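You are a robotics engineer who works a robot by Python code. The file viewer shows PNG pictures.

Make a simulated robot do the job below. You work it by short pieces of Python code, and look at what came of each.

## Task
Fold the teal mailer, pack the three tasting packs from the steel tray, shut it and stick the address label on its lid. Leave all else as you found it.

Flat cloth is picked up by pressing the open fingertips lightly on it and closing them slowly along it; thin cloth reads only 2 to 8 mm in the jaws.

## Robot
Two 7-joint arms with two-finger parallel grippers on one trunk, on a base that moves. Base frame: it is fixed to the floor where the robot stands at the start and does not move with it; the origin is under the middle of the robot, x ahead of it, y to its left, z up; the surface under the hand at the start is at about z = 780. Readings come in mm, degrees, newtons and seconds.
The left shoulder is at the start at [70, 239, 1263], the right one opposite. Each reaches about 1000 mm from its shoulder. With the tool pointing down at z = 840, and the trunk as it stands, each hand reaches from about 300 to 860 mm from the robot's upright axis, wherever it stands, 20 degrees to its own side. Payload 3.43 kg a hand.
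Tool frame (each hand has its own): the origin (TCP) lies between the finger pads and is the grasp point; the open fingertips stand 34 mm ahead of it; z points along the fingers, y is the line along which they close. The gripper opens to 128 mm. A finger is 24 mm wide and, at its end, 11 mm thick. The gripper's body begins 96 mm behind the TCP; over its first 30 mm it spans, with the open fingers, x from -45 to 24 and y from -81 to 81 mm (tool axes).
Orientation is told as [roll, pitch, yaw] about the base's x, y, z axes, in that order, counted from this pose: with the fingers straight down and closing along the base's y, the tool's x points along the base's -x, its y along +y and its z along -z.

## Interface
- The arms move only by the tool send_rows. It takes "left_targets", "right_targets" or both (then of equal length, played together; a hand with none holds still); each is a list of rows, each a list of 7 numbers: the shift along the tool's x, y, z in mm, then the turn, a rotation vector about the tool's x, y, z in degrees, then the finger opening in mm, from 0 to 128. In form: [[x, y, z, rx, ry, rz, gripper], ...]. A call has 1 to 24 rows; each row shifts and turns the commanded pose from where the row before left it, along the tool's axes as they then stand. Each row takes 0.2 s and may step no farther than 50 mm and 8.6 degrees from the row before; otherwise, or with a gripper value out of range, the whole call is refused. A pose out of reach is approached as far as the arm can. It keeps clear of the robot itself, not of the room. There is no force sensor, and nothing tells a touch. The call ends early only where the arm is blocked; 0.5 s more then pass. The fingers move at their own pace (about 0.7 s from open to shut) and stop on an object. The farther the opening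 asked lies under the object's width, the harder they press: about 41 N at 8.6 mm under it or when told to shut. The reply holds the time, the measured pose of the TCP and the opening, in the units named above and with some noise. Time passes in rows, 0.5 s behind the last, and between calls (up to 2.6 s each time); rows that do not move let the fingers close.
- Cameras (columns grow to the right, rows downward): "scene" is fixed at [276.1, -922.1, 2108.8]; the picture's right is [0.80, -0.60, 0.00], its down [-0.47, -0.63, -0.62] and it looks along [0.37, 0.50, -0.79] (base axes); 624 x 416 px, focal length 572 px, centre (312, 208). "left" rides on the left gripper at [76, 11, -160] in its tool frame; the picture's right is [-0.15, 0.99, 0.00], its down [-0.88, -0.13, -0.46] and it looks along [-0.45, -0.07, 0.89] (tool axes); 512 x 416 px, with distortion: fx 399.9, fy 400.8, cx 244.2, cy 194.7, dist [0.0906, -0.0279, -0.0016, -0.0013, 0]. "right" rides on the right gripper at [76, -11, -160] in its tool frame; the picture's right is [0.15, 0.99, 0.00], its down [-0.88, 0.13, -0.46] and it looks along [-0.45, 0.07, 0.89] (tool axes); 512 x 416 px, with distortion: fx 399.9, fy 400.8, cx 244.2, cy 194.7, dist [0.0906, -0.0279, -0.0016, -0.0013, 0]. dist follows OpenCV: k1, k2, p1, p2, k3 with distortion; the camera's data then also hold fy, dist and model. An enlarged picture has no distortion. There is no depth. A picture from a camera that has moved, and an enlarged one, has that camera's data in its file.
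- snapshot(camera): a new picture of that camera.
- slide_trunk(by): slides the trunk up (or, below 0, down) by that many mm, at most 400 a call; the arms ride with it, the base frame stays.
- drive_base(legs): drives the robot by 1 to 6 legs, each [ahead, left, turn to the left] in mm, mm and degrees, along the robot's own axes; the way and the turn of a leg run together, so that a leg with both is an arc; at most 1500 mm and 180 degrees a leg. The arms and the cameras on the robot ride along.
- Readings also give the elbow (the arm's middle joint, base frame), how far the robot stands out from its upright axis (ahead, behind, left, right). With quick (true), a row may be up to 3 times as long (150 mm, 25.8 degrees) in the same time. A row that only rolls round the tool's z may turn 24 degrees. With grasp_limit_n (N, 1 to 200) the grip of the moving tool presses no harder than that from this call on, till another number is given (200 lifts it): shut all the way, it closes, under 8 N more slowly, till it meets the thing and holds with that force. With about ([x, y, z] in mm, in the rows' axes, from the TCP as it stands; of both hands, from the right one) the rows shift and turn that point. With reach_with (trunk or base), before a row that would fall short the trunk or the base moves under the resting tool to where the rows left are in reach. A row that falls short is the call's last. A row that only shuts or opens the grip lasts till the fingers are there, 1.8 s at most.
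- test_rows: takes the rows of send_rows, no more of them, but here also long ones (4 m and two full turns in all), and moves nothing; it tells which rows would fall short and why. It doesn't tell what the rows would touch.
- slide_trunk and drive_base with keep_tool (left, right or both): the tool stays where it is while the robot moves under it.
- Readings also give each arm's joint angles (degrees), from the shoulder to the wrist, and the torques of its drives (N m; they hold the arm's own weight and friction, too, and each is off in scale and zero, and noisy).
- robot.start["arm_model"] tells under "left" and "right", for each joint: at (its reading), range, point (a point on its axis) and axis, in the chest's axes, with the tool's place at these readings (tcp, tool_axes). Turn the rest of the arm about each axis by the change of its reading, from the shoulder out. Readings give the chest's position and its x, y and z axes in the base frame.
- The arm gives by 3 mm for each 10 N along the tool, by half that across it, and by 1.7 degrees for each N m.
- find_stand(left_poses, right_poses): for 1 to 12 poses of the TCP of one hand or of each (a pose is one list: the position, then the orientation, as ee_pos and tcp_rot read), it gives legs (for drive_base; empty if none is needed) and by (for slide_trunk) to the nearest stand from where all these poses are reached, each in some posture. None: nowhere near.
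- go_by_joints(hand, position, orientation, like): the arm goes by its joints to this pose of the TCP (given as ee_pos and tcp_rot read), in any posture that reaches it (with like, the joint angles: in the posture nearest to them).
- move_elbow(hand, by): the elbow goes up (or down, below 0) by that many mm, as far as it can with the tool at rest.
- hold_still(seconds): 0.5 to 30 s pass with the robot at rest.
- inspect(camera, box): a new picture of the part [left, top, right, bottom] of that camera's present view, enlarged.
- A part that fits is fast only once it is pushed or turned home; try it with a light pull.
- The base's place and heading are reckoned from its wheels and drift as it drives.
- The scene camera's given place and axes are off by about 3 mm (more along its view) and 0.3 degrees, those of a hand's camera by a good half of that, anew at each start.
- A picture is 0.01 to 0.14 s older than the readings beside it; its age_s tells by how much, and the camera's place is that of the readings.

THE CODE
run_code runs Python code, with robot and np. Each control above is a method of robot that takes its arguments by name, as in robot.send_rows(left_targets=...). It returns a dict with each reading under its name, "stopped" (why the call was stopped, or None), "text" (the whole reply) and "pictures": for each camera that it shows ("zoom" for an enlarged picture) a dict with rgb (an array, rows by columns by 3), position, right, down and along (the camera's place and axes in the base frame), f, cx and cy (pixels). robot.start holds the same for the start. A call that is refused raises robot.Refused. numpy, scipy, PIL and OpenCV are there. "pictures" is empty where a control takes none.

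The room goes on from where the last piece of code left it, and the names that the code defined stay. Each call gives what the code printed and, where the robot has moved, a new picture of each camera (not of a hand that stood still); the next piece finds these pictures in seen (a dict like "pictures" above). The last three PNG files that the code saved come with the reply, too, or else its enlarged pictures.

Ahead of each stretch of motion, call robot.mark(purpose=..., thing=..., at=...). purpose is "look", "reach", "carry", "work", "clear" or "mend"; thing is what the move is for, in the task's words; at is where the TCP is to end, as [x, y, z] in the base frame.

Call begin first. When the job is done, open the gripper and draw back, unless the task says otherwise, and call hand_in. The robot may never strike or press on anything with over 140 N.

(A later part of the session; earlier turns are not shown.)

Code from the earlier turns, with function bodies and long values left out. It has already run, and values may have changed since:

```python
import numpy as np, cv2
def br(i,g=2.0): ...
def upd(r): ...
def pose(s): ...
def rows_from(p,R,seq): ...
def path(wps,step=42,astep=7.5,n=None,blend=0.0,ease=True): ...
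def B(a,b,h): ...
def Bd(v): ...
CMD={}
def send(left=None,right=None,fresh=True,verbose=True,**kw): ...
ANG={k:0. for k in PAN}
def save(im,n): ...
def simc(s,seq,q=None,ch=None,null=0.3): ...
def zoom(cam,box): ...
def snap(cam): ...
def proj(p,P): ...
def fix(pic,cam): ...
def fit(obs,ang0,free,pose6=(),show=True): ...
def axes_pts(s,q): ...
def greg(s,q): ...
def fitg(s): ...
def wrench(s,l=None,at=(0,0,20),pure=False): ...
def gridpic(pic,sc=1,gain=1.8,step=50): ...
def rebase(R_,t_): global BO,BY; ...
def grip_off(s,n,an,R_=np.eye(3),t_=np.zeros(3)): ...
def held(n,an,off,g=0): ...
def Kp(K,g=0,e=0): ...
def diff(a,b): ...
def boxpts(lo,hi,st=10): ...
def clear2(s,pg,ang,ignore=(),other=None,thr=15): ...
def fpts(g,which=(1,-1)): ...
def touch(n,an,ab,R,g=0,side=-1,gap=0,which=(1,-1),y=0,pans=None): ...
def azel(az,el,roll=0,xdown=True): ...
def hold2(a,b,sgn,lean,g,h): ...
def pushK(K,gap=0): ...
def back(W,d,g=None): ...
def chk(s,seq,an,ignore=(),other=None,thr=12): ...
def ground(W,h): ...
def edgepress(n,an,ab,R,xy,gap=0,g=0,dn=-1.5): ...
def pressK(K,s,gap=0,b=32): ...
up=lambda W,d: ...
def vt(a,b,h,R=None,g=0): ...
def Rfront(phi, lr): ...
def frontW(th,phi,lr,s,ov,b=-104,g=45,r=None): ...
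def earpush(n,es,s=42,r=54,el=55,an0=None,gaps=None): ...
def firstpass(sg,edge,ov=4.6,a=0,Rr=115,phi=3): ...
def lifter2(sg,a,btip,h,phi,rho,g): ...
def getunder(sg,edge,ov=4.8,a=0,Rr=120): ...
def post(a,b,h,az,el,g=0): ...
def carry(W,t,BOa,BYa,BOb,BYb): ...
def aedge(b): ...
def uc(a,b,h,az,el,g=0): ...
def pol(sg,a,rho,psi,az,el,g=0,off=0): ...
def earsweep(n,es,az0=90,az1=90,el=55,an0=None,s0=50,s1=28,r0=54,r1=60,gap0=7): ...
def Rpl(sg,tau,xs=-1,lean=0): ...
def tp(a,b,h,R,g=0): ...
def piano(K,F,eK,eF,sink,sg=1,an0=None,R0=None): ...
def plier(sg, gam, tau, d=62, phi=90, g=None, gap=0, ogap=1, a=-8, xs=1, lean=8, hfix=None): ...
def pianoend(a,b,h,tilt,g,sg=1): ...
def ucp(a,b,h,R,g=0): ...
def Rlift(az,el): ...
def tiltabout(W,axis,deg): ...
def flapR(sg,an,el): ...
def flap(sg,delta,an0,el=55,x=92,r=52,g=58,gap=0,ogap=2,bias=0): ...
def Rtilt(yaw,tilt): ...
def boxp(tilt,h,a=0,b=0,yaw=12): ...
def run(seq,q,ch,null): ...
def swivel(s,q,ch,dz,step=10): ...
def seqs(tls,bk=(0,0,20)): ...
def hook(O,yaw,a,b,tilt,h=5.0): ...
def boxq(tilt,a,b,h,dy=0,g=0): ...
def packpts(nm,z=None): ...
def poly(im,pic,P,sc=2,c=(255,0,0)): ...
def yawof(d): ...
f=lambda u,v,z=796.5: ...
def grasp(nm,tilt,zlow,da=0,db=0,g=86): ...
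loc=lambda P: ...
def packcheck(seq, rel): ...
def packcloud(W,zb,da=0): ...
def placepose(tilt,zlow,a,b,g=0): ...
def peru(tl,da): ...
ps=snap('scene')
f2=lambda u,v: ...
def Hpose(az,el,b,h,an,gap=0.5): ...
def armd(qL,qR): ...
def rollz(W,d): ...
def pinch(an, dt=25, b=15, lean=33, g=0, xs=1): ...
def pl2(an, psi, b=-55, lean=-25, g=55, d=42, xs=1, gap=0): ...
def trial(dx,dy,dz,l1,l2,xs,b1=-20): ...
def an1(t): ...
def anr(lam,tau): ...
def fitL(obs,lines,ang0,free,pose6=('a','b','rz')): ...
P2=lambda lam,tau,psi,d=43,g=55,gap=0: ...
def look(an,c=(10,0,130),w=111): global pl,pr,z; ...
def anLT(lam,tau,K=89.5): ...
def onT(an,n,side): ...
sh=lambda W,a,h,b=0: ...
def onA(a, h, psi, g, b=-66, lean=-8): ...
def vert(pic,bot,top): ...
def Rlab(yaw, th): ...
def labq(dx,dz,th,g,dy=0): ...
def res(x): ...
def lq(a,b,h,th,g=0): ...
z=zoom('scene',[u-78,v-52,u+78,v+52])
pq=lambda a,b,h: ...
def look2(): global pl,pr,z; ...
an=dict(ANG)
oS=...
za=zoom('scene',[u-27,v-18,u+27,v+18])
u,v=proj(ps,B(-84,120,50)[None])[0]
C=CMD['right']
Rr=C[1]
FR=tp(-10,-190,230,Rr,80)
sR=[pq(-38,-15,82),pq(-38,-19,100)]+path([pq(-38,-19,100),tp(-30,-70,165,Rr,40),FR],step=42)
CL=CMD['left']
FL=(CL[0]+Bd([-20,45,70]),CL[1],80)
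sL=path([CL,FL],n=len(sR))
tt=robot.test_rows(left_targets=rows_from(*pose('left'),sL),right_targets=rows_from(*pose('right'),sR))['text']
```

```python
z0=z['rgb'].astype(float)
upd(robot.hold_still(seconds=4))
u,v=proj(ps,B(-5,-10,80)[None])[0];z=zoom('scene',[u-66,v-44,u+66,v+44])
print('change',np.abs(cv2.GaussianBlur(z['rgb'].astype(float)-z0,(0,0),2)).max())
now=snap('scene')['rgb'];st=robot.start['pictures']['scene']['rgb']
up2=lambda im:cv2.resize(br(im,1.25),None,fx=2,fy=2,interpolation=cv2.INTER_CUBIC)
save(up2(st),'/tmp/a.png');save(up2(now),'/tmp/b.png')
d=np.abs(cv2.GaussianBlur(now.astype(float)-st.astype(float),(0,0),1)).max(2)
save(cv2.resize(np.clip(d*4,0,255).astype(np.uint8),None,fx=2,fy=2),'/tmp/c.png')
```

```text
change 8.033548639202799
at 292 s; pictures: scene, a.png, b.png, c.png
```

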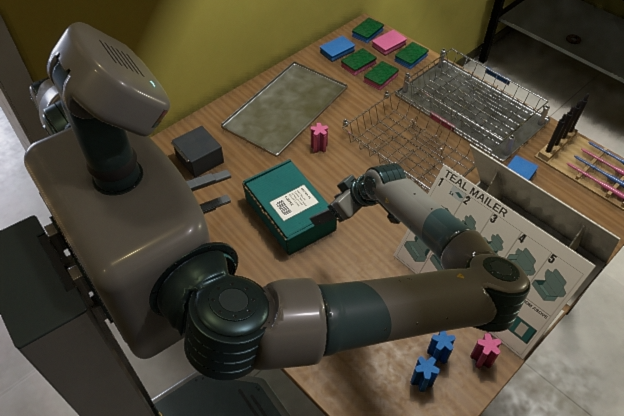

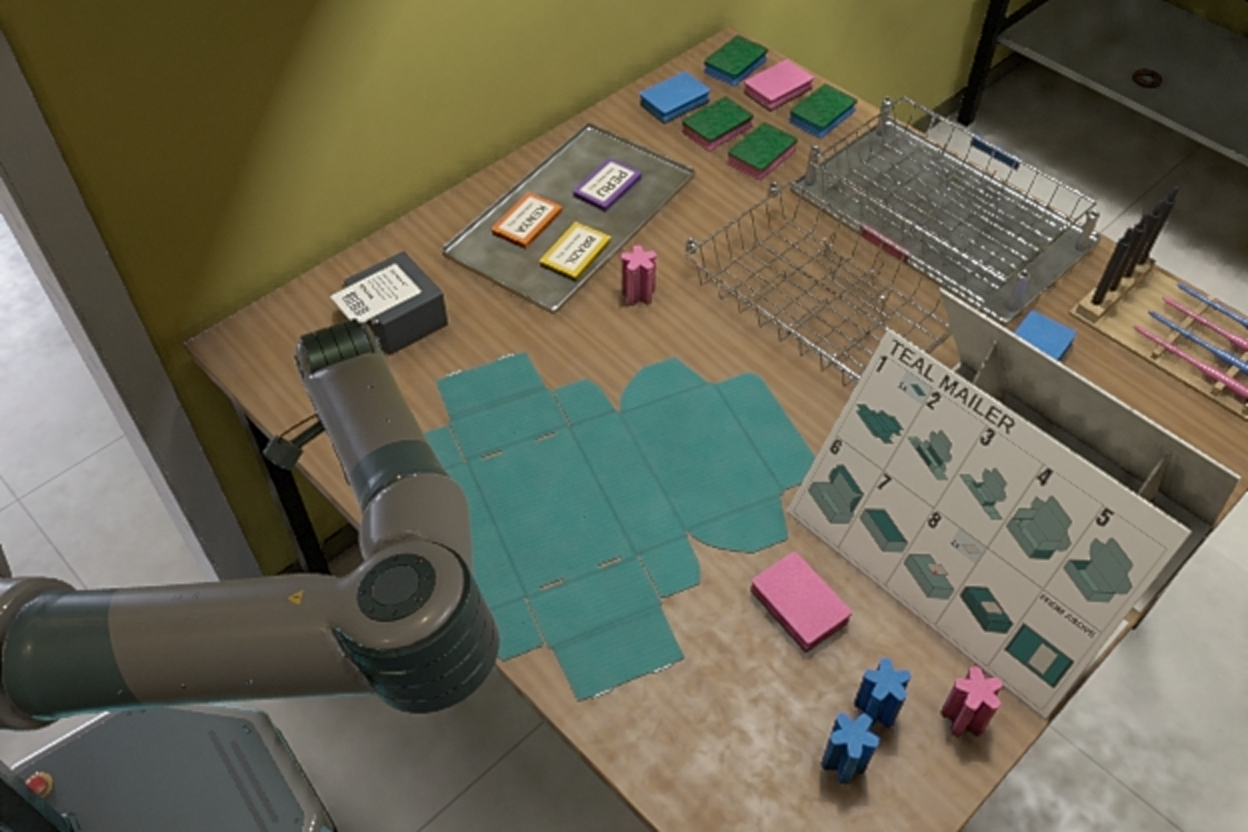

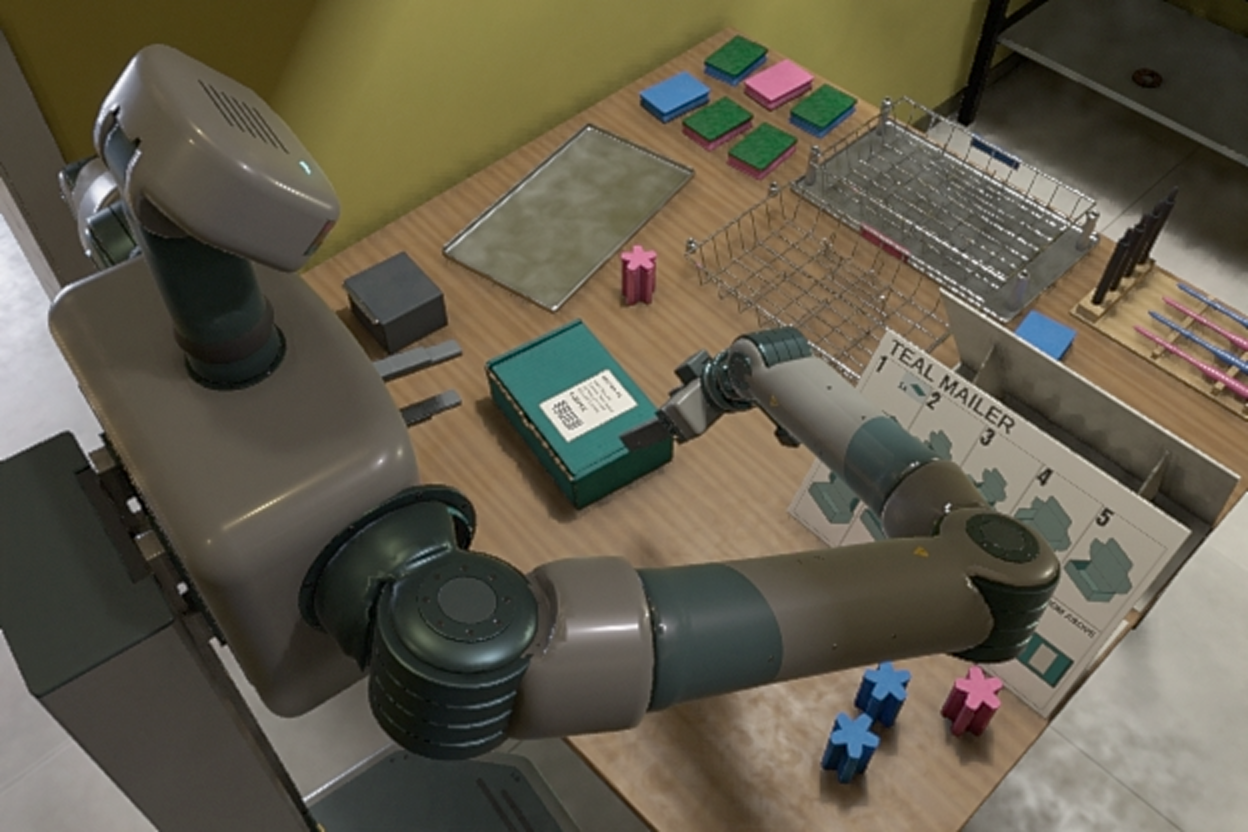

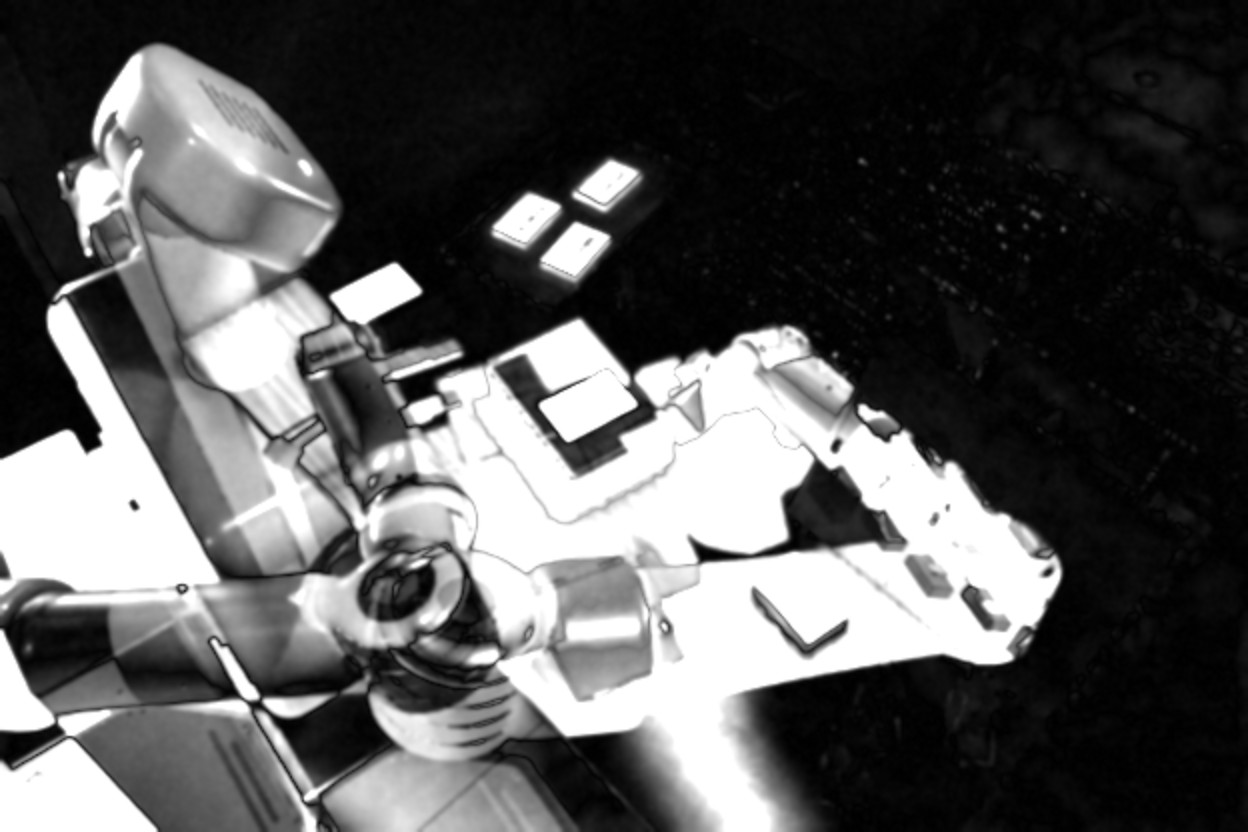

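Request:
hand_in()

```text
Handed in.
```

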